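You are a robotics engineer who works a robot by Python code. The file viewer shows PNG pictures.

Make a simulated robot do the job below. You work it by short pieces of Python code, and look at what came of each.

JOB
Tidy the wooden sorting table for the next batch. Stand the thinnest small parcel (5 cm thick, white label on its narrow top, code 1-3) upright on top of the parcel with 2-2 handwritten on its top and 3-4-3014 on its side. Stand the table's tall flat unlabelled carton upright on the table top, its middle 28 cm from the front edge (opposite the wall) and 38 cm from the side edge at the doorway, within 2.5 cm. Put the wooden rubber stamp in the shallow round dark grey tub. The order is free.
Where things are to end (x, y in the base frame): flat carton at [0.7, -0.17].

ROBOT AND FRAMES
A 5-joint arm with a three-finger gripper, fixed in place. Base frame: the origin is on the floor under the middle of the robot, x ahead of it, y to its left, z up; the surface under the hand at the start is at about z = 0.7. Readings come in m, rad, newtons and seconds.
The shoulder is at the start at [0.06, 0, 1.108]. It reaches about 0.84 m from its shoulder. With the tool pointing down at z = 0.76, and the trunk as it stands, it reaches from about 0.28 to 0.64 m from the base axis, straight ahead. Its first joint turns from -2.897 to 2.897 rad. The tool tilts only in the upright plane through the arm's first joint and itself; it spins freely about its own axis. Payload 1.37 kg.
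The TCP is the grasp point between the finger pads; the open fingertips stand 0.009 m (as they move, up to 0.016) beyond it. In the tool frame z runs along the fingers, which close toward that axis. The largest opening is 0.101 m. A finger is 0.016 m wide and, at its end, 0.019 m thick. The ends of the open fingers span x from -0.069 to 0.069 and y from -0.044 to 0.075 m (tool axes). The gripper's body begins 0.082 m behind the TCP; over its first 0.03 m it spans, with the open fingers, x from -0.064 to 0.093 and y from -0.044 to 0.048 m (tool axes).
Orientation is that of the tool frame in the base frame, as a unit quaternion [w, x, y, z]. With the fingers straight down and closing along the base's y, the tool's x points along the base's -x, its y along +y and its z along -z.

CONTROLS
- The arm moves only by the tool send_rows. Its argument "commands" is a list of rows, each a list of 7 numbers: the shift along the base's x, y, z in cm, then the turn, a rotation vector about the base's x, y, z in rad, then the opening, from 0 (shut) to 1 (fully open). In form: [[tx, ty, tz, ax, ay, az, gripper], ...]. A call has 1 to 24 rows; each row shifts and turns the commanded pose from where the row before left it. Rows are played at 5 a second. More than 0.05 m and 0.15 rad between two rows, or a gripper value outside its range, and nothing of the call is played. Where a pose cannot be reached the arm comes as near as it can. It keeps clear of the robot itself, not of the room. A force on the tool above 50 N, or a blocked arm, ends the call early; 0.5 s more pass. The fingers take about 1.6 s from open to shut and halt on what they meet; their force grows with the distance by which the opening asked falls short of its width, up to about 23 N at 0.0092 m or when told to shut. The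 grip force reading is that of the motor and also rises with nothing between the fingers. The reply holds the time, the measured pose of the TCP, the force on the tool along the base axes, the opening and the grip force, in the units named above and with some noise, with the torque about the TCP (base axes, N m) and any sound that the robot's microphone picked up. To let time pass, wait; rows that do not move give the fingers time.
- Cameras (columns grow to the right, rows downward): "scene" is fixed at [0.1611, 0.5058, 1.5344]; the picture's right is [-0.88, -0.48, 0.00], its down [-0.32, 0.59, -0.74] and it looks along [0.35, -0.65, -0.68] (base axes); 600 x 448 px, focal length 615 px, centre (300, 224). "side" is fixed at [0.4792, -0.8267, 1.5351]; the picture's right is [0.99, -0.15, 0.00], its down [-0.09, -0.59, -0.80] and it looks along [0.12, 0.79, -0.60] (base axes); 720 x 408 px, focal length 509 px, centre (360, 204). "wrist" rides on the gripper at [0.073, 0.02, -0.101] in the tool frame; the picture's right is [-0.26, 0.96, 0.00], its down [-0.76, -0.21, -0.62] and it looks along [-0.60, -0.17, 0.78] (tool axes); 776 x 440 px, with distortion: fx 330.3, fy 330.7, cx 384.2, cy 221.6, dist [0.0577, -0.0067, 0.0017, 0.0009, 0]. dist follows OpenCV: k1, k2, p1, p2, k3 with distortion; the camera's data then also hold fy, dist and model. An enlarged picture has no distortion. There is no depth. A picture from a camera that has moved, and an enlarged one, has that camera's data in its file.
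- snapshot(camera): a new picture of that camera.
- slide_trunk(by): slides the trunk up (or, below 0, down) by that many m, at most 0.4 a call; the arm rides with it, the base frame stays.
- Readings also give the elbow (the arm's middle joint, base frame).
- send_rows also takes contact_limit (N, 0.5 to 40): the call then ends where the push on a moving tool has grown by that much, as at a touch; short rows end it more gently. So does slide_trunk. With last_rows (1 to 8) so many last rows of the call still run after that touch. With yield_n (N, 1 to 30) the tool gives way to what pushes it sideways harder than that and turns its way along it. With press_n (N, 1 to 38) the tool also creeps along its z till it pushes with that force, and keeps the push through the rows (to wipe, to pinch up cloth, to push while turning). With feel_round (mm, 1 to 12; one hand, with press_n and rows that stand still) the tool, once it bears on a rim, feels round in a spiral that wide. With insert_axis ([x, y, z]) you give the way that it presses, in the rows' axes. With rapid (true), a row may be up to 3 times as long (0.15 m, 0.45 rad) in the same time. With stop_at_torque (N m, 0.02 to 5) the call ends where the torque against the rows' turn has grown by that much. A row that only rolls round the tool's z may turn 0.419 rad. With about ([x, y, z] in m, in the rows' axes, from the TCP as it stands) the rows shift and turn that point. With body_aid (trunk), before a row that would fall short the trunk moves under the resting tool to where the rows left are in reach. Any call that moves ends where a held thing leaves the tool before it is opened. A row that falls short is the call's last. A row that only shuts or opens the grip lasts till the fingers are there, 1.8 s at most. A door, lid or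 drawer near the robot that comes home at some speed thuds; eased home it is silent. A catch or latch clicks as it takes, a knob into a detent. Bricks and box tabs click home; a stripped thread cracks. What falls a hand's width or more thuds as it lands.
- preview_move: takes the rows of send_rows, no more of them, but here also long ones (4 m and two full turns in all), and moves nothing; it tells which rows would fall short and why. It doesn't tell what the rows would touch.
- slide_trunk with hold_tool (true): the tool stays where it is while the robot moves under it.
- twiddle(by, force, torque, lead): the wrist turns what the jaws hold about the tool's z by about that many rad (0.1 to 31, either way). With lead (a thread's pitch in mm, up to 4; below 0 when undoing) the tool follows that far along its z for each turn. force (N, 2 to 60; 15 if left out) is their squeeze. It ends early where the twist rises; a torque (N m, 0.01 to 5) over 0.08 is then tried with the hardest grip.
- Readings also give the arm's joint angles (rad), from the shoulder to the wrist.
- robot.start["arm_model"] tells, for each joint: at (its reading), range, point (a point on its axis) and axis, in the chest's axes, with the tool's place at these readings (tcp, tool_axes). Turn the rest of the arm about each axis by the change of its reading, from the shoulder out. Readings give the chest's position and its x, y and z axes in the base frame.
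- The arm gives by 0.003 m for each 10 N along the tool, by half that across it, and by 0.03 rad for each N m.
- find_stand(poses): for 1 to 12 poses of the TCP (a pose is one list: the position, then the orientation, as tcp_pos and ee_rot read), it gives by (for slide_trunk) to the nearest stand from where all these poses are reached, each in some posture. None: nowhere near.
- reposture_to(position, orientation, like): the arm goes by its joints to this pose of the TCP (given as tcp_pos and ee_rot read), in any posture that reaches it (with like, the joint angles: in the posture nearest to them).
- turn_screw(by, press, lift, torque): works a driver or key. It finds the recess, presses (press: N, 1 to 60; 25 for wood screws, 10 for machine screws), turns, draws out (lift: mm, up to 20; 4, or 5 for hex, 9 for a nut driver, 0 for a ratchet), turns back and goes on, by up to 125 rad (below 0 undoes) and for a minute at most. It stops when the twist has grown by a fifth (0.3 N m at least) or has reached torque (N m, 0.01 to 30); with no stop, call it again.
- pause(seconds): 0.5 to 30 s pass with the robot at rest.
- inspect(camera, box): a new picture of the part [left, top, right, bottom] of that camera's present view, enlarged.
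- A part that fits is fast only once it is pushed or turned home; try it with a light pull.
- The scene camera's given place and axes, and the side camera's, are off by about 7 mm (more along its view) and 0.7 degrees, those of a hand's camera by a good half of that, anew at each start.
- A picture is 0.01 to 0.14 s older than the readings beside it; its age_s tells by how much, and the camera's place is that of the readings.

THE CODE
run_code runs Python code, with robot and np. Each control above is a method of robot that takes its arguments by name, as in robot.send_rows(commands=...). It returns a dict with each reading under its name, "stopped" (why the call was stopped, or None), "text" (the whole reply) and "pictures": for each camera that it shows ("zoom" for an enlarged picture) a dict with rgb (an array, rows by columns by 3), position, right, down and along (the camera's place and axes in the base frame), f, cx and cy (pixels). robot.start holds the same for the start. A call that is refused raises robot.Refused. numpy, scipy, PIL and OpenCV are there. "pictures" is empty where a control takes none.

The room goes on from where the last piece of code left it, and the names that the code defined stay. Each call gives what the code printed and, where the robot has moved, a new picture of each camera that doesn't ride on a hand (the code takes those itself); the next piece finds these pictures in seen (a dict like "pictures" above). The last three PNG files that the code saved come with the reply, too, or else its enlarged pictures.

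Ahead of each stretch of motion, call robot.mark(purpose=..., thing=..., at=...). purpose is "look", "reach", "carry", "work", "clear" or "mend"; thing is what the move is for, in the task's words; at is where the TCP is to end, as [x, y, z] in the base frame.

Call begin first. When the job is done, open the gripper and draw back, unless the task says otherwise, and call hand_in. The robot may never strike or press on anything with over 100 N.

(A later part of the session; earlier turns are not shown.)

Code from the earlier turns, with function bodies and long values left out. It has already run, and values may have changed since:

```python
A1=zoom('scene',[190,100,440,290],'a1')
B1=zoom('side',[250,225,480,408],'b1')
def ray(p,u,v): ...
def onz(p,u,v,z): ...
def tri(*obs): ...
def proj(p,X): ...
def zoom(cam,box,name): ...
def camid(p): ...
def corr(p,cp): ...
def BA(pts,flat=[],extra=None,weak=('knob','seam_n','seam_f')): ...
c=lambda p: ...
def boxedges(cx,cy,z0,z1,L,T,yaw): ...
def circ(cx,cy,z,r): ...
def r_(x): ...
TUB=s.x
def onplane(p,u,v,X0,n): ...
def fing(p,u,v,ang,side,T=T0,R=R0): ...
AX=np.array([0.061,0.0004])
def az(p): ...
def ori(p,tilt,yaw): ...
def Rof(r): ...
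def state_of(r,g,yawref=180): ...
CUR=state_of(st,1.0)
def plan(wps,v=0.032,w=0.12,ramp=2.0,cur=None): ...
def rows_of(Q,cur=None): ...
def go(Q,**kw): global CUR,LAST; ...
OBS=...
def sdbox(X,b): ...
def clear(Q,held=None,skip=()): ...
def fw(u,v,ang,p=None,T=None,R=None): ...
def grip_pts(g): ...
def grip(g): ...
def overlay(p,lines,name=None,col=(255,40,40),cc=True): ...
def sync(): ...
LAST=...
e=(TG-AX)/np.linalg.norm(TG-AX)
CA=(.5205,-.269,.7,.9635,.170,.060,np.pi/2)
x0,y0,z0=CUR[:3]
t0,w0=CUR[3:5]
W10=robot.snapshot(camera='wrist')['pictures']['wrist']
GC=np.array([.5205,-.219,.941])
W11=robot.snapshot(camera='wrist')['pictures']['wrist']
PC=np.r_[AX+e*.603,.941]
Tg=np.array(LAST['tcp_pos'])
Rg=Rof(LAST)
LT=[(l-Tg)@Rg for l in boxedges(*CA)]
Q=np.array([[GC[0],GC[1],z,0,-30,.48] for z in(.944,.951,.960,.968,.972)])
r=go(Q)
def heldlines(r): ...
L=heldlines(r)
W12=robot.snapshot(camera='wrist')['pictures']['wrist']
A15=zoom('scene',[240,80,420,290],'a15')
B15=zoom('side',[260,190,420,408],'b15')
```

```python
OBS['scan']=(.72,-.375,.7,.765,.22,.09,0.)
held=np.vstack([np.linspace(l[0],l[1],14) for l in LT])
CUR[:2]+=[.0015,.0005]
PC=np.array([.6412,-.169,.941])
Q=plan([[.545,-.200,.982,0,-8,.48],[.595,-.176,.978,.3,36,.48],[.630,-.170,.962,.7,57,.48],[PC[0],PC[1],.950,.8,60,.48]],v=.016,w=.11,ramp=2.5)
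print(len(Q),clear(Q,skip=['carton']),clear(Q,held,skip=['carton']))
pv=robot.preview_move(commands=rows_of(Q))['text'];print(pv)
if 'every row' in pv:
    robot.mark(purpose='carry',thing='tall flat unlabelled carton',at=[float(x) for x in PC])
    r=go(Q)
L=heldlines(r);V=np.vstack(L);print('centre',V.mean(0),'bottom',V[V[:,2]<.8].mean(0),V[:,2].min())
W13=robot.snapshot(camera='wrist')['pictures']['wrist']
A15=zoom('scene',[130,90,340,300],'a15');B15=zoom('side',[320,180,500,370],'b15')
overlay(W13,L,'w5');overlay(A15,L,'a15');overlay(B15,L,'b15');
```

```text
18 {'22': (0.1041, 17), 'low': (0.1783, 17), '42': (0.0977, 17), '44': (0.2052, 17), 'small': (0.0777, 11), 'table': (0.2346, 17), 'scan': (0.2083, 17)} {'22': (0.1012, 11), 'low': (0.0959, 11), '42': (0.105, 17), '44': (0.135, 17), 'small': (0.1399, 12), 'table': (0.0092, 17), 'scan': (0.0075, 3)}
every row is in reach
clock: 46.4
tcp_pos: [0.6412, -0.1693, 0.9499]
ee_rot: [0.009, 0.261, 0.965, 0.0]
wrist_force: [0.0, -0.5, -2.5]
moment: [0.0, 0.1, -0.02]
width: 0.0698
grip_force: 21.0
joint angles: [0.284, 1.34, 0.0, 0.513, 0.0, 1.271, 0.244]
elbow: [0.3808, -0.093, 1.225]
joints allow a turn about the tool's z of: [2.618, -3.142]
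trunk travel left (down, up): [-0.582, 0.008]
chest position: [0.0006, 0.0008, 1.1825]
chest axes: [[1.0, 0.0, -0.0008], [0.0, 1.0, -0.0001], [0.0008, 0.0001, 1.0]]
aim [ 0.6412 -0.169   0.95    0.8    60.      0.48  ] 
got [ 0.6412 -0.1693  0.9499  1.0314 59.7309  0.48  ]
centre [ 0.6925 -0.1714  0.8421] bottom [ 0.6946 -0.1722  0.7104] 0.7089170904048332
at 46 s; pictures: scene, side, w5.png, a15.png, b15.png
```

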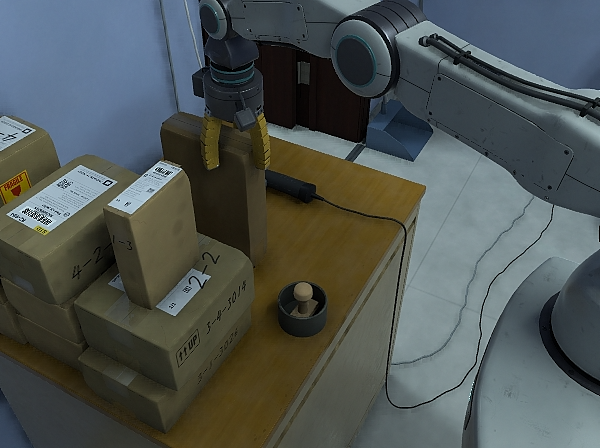

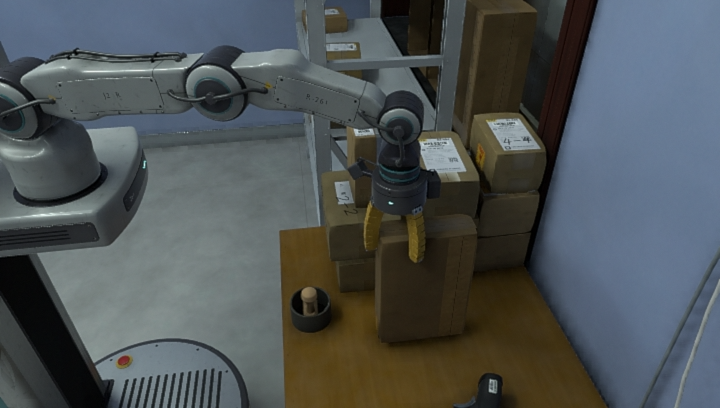

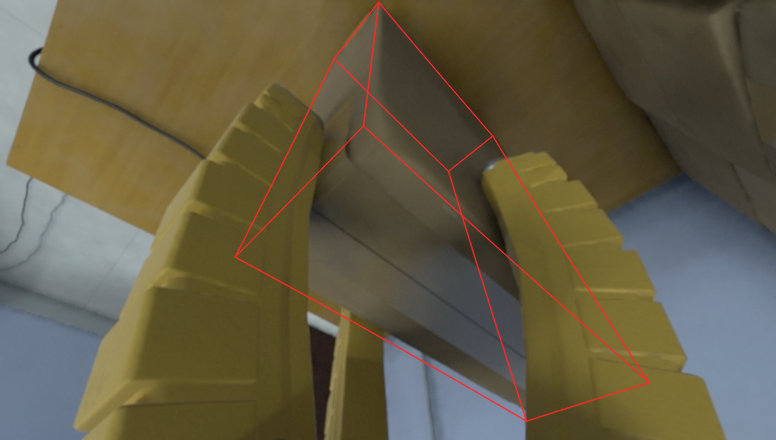

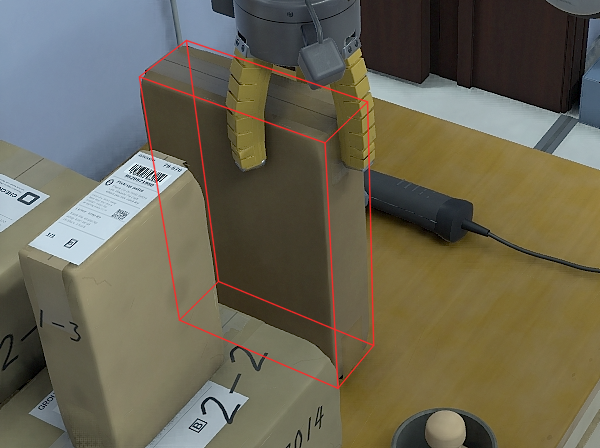

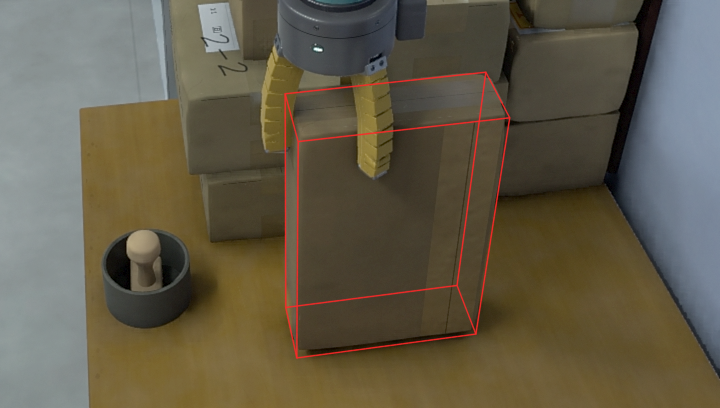

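```python
Q=np.array([[PC[0]+.0005,PC[1]+.001,z,.6,60,.48] for z in (.946,.943,.941,.939,.937,.935,.933)])
r=go(Q,contact_limit=4)
L=heldlines(r);V=np.vstack(L);print('centre',V.mean(0),'bottom',V[V[:,2]<.8].mean(0),V[:,2].min())
A15=zoom('scene',[130,90,340,300],'a15');B15=zoom('side',[320,180,500,370],'b15')
overlay(A15,L,'a15');overlay(B15,L,'b15');
```

```text
clock: 48.2
tcp_pos: [0.6415, -0.1686, 0.938]
ee_rot: [0.005, 0.259, 0.966, 0.0]
wrist_force: [-0.5, -0.1, -0.8]
moment: [-0.06, 0.16, 0.01]
width: 0.0698
grip_force: 20.1
joint angles: [0.281, 1.393, 0.0, 0.438, 0.0, 1.3, 0.241]
elbow: [0.3847, -0.0942, 1.2072]
joints allow a turn about the tool's z of: [2.618, -3.142]
trunk travel left (down, up): [-0.582, 0.008]
chest position: [0.0005, 0.0008, 1.1824]
chest axes: [[1.0, 0.0, -0.0007], [0.0, 1.0, -0.0002], [0.0007, 0.0002, 1.0]]
stopped in row 7: the force on the tool changed by as much as was asked; the commanded pose now lies on the row's line, as far along as the tool got
aim [ 0.6417 -0.168   0.933   0.6    60.      0.48  ] 
got [ 0.6415 -0.1686  0.938   0.5728 59.9821  0.48  ]
centre [ 0.692  -0.1703  0.8299] bottom [ 0.693  -0.1707  0.6981] 0.6973255464562127
at 48 s; pictures: scene, side, a15.png, b15.png
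```

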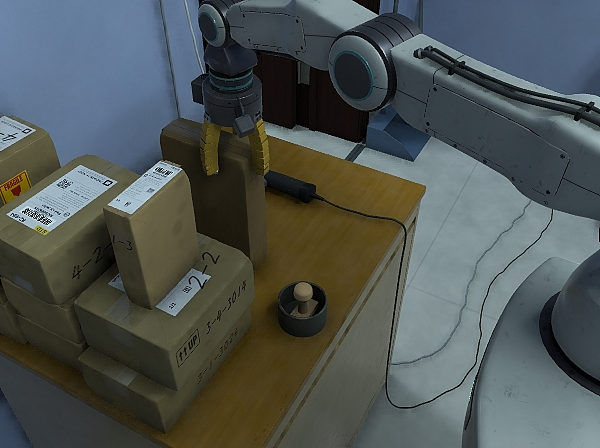

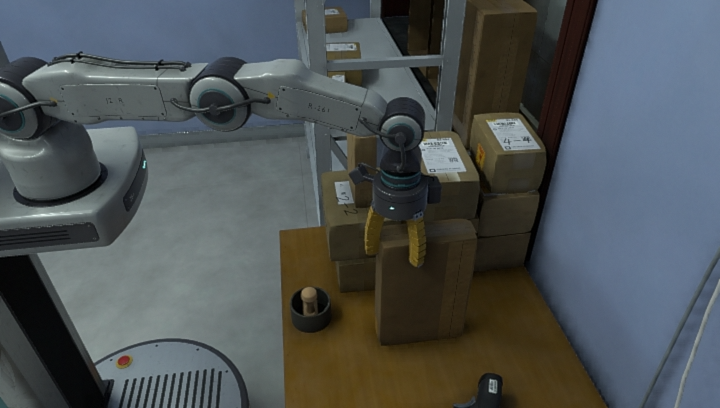

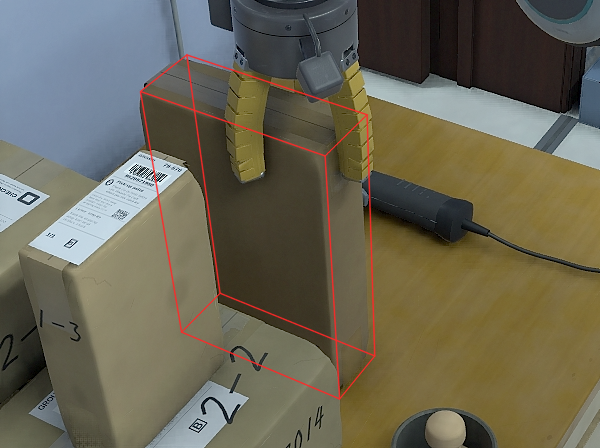

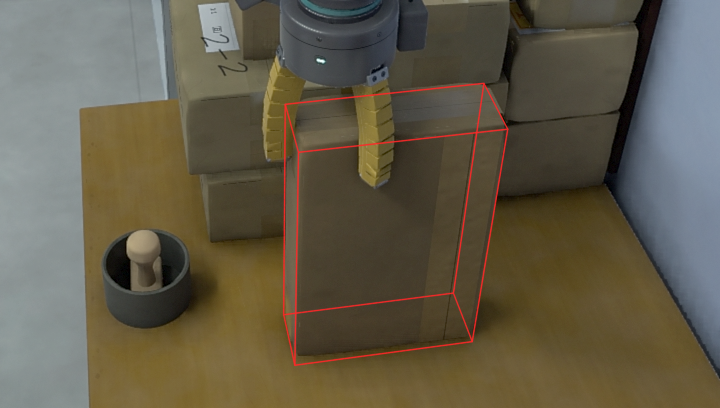

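```python
OBS['carton']=(.693,-.170,.7,.9635,.17,.06,0.)
cur=CUR.copy();cur[5]=1
END=[.52,-.15,1.10]
Q=np.vstack([cur,plan([[.634,-.1686,.985,.4,60,1],[.605,-.165,1.035,0,60,1],[*END,0,60,1]],v=.026,cur=cur)])
print(len(Q),clear(Q))
pv=robot.preview_move(commands=rows_of(Q))['text'];print(pv)
if 'every row' in pv:
    robot.mark(purpose='clear',thing='tall flat unlabelled carton',at=END)
    r=go(Q)
A16=zoom('scene',[60,100,380,360],'a16');B16=zoom('side',[270,190,530,408],'b16');B17=zoom('side',[360,200,490,275],'b17')
L=boxedges(*OBS['carton'])+circ(*TUB)+boxedges(*OBS['small'])
overlay(A16,L,'a16');overlay(B16,L,'b16');overlay(B17,[],'b17');
```

```text
12 {'22': (0.0736, 0), 'low': (0.1594, 0), '42': (0.0688, 0), '44': (0.1827, 0), 'carton': (0.0059, 0), 'small': (0.0859, 0), 'table': (0.2282, 0), 'scan': (0.187, 0)}
every row is in reach
clock: 51.8
tcp_pos: [0.5199, -0.1488, 1.1016]
ee_rot: [0.0, 0.26, 0.966, 0.0]
wrist_force: [-0.2, 0.7, 0.3]
moment: [-0.01, 0.0, 0.02]
width: 0.098
grip_force: 0.1
joint angles: [0.316, 0.66, 0.0, 1.398, 0.0, 1.084, 0.208]
elbow: [0.2849, -0.0732, 1.4278]
joints allow a turn about the tool's z of: [2.793, -3.142]
trunk travel left (down, up): [-0.582, 0.008]
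chest position: [0.0015, -0.0003, 1.1806]
chest axes: [[1.0, 0.0, -0.0002], [0.0, 1.0, -0.0003], [0.0002, 0.0003, 1.0]]
aim [ 0.52 -0.15  1.1   0.   60.    1.  ] 
got [ 0.5199 -0.1488  1.1016  0.     59.8715  1.    ]
at 52 s; pictures: scene, side, a16.png, b16.png, b17.png
```

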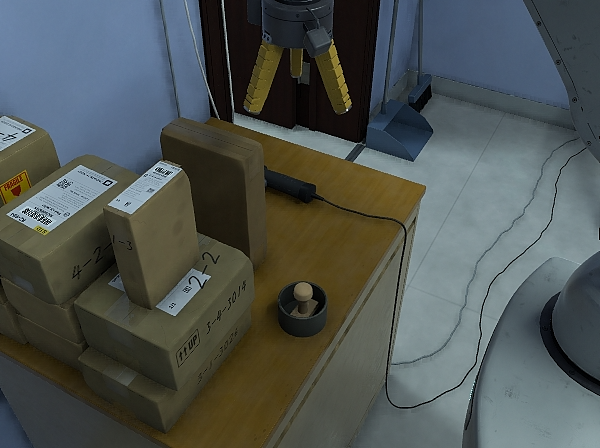

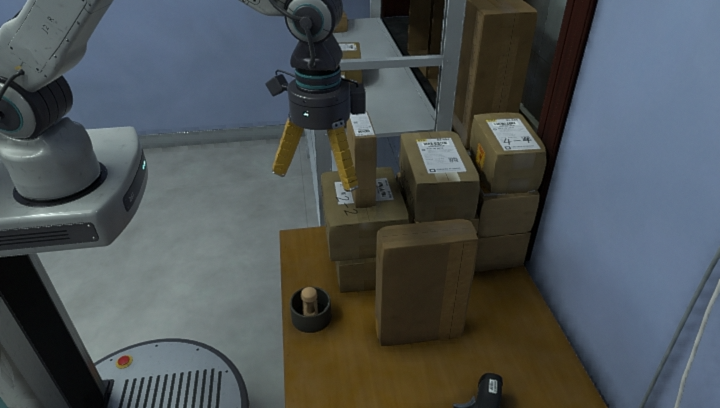

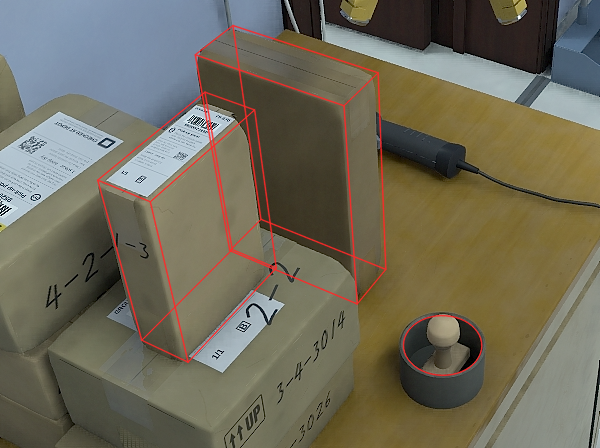

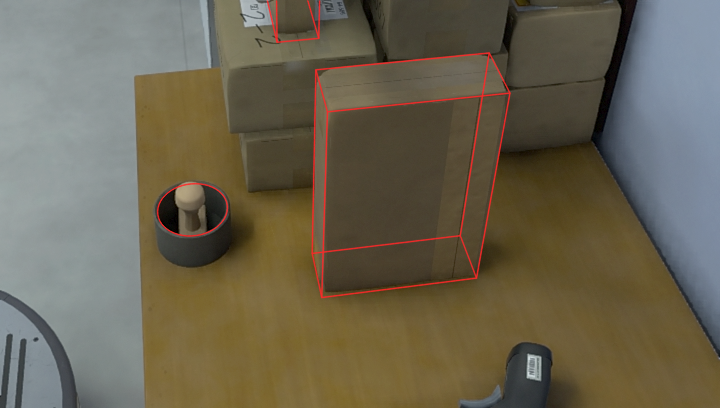

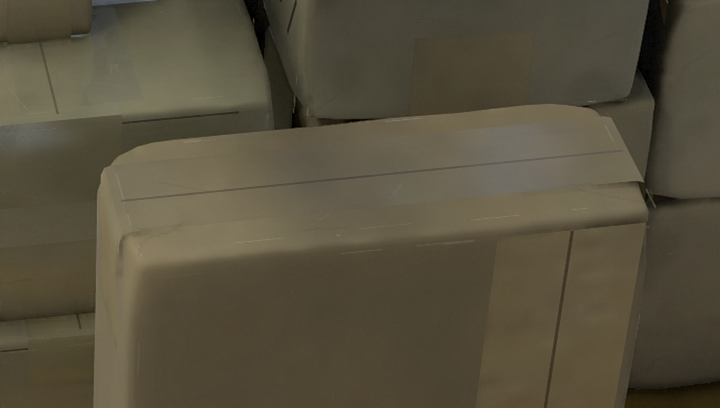

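```python
m=(onz(c(B17),122,200,.9638)+onz(c(B17),623,151,.9638))/2
print(m,'from front edge',m[0]-.419,'from door edge',m[1]+.549,'off target',np.linalg.norm(m[:2]-[.7,-.17]))
print('scanner label',onz(c(B16),535,367,.7618))
```

```text
[ 0.6945 -0.1679  0.9638] from front edge 0.27551043550214566 from door edge 0.38108707761936644 off target 0.005872921876320395
scanner label [ 0.7784 -0.3521  0.7618]
at 52 s; pictures: none, as the robot has not moved
```

Request:
hand_in()

```text
Handed in.
```

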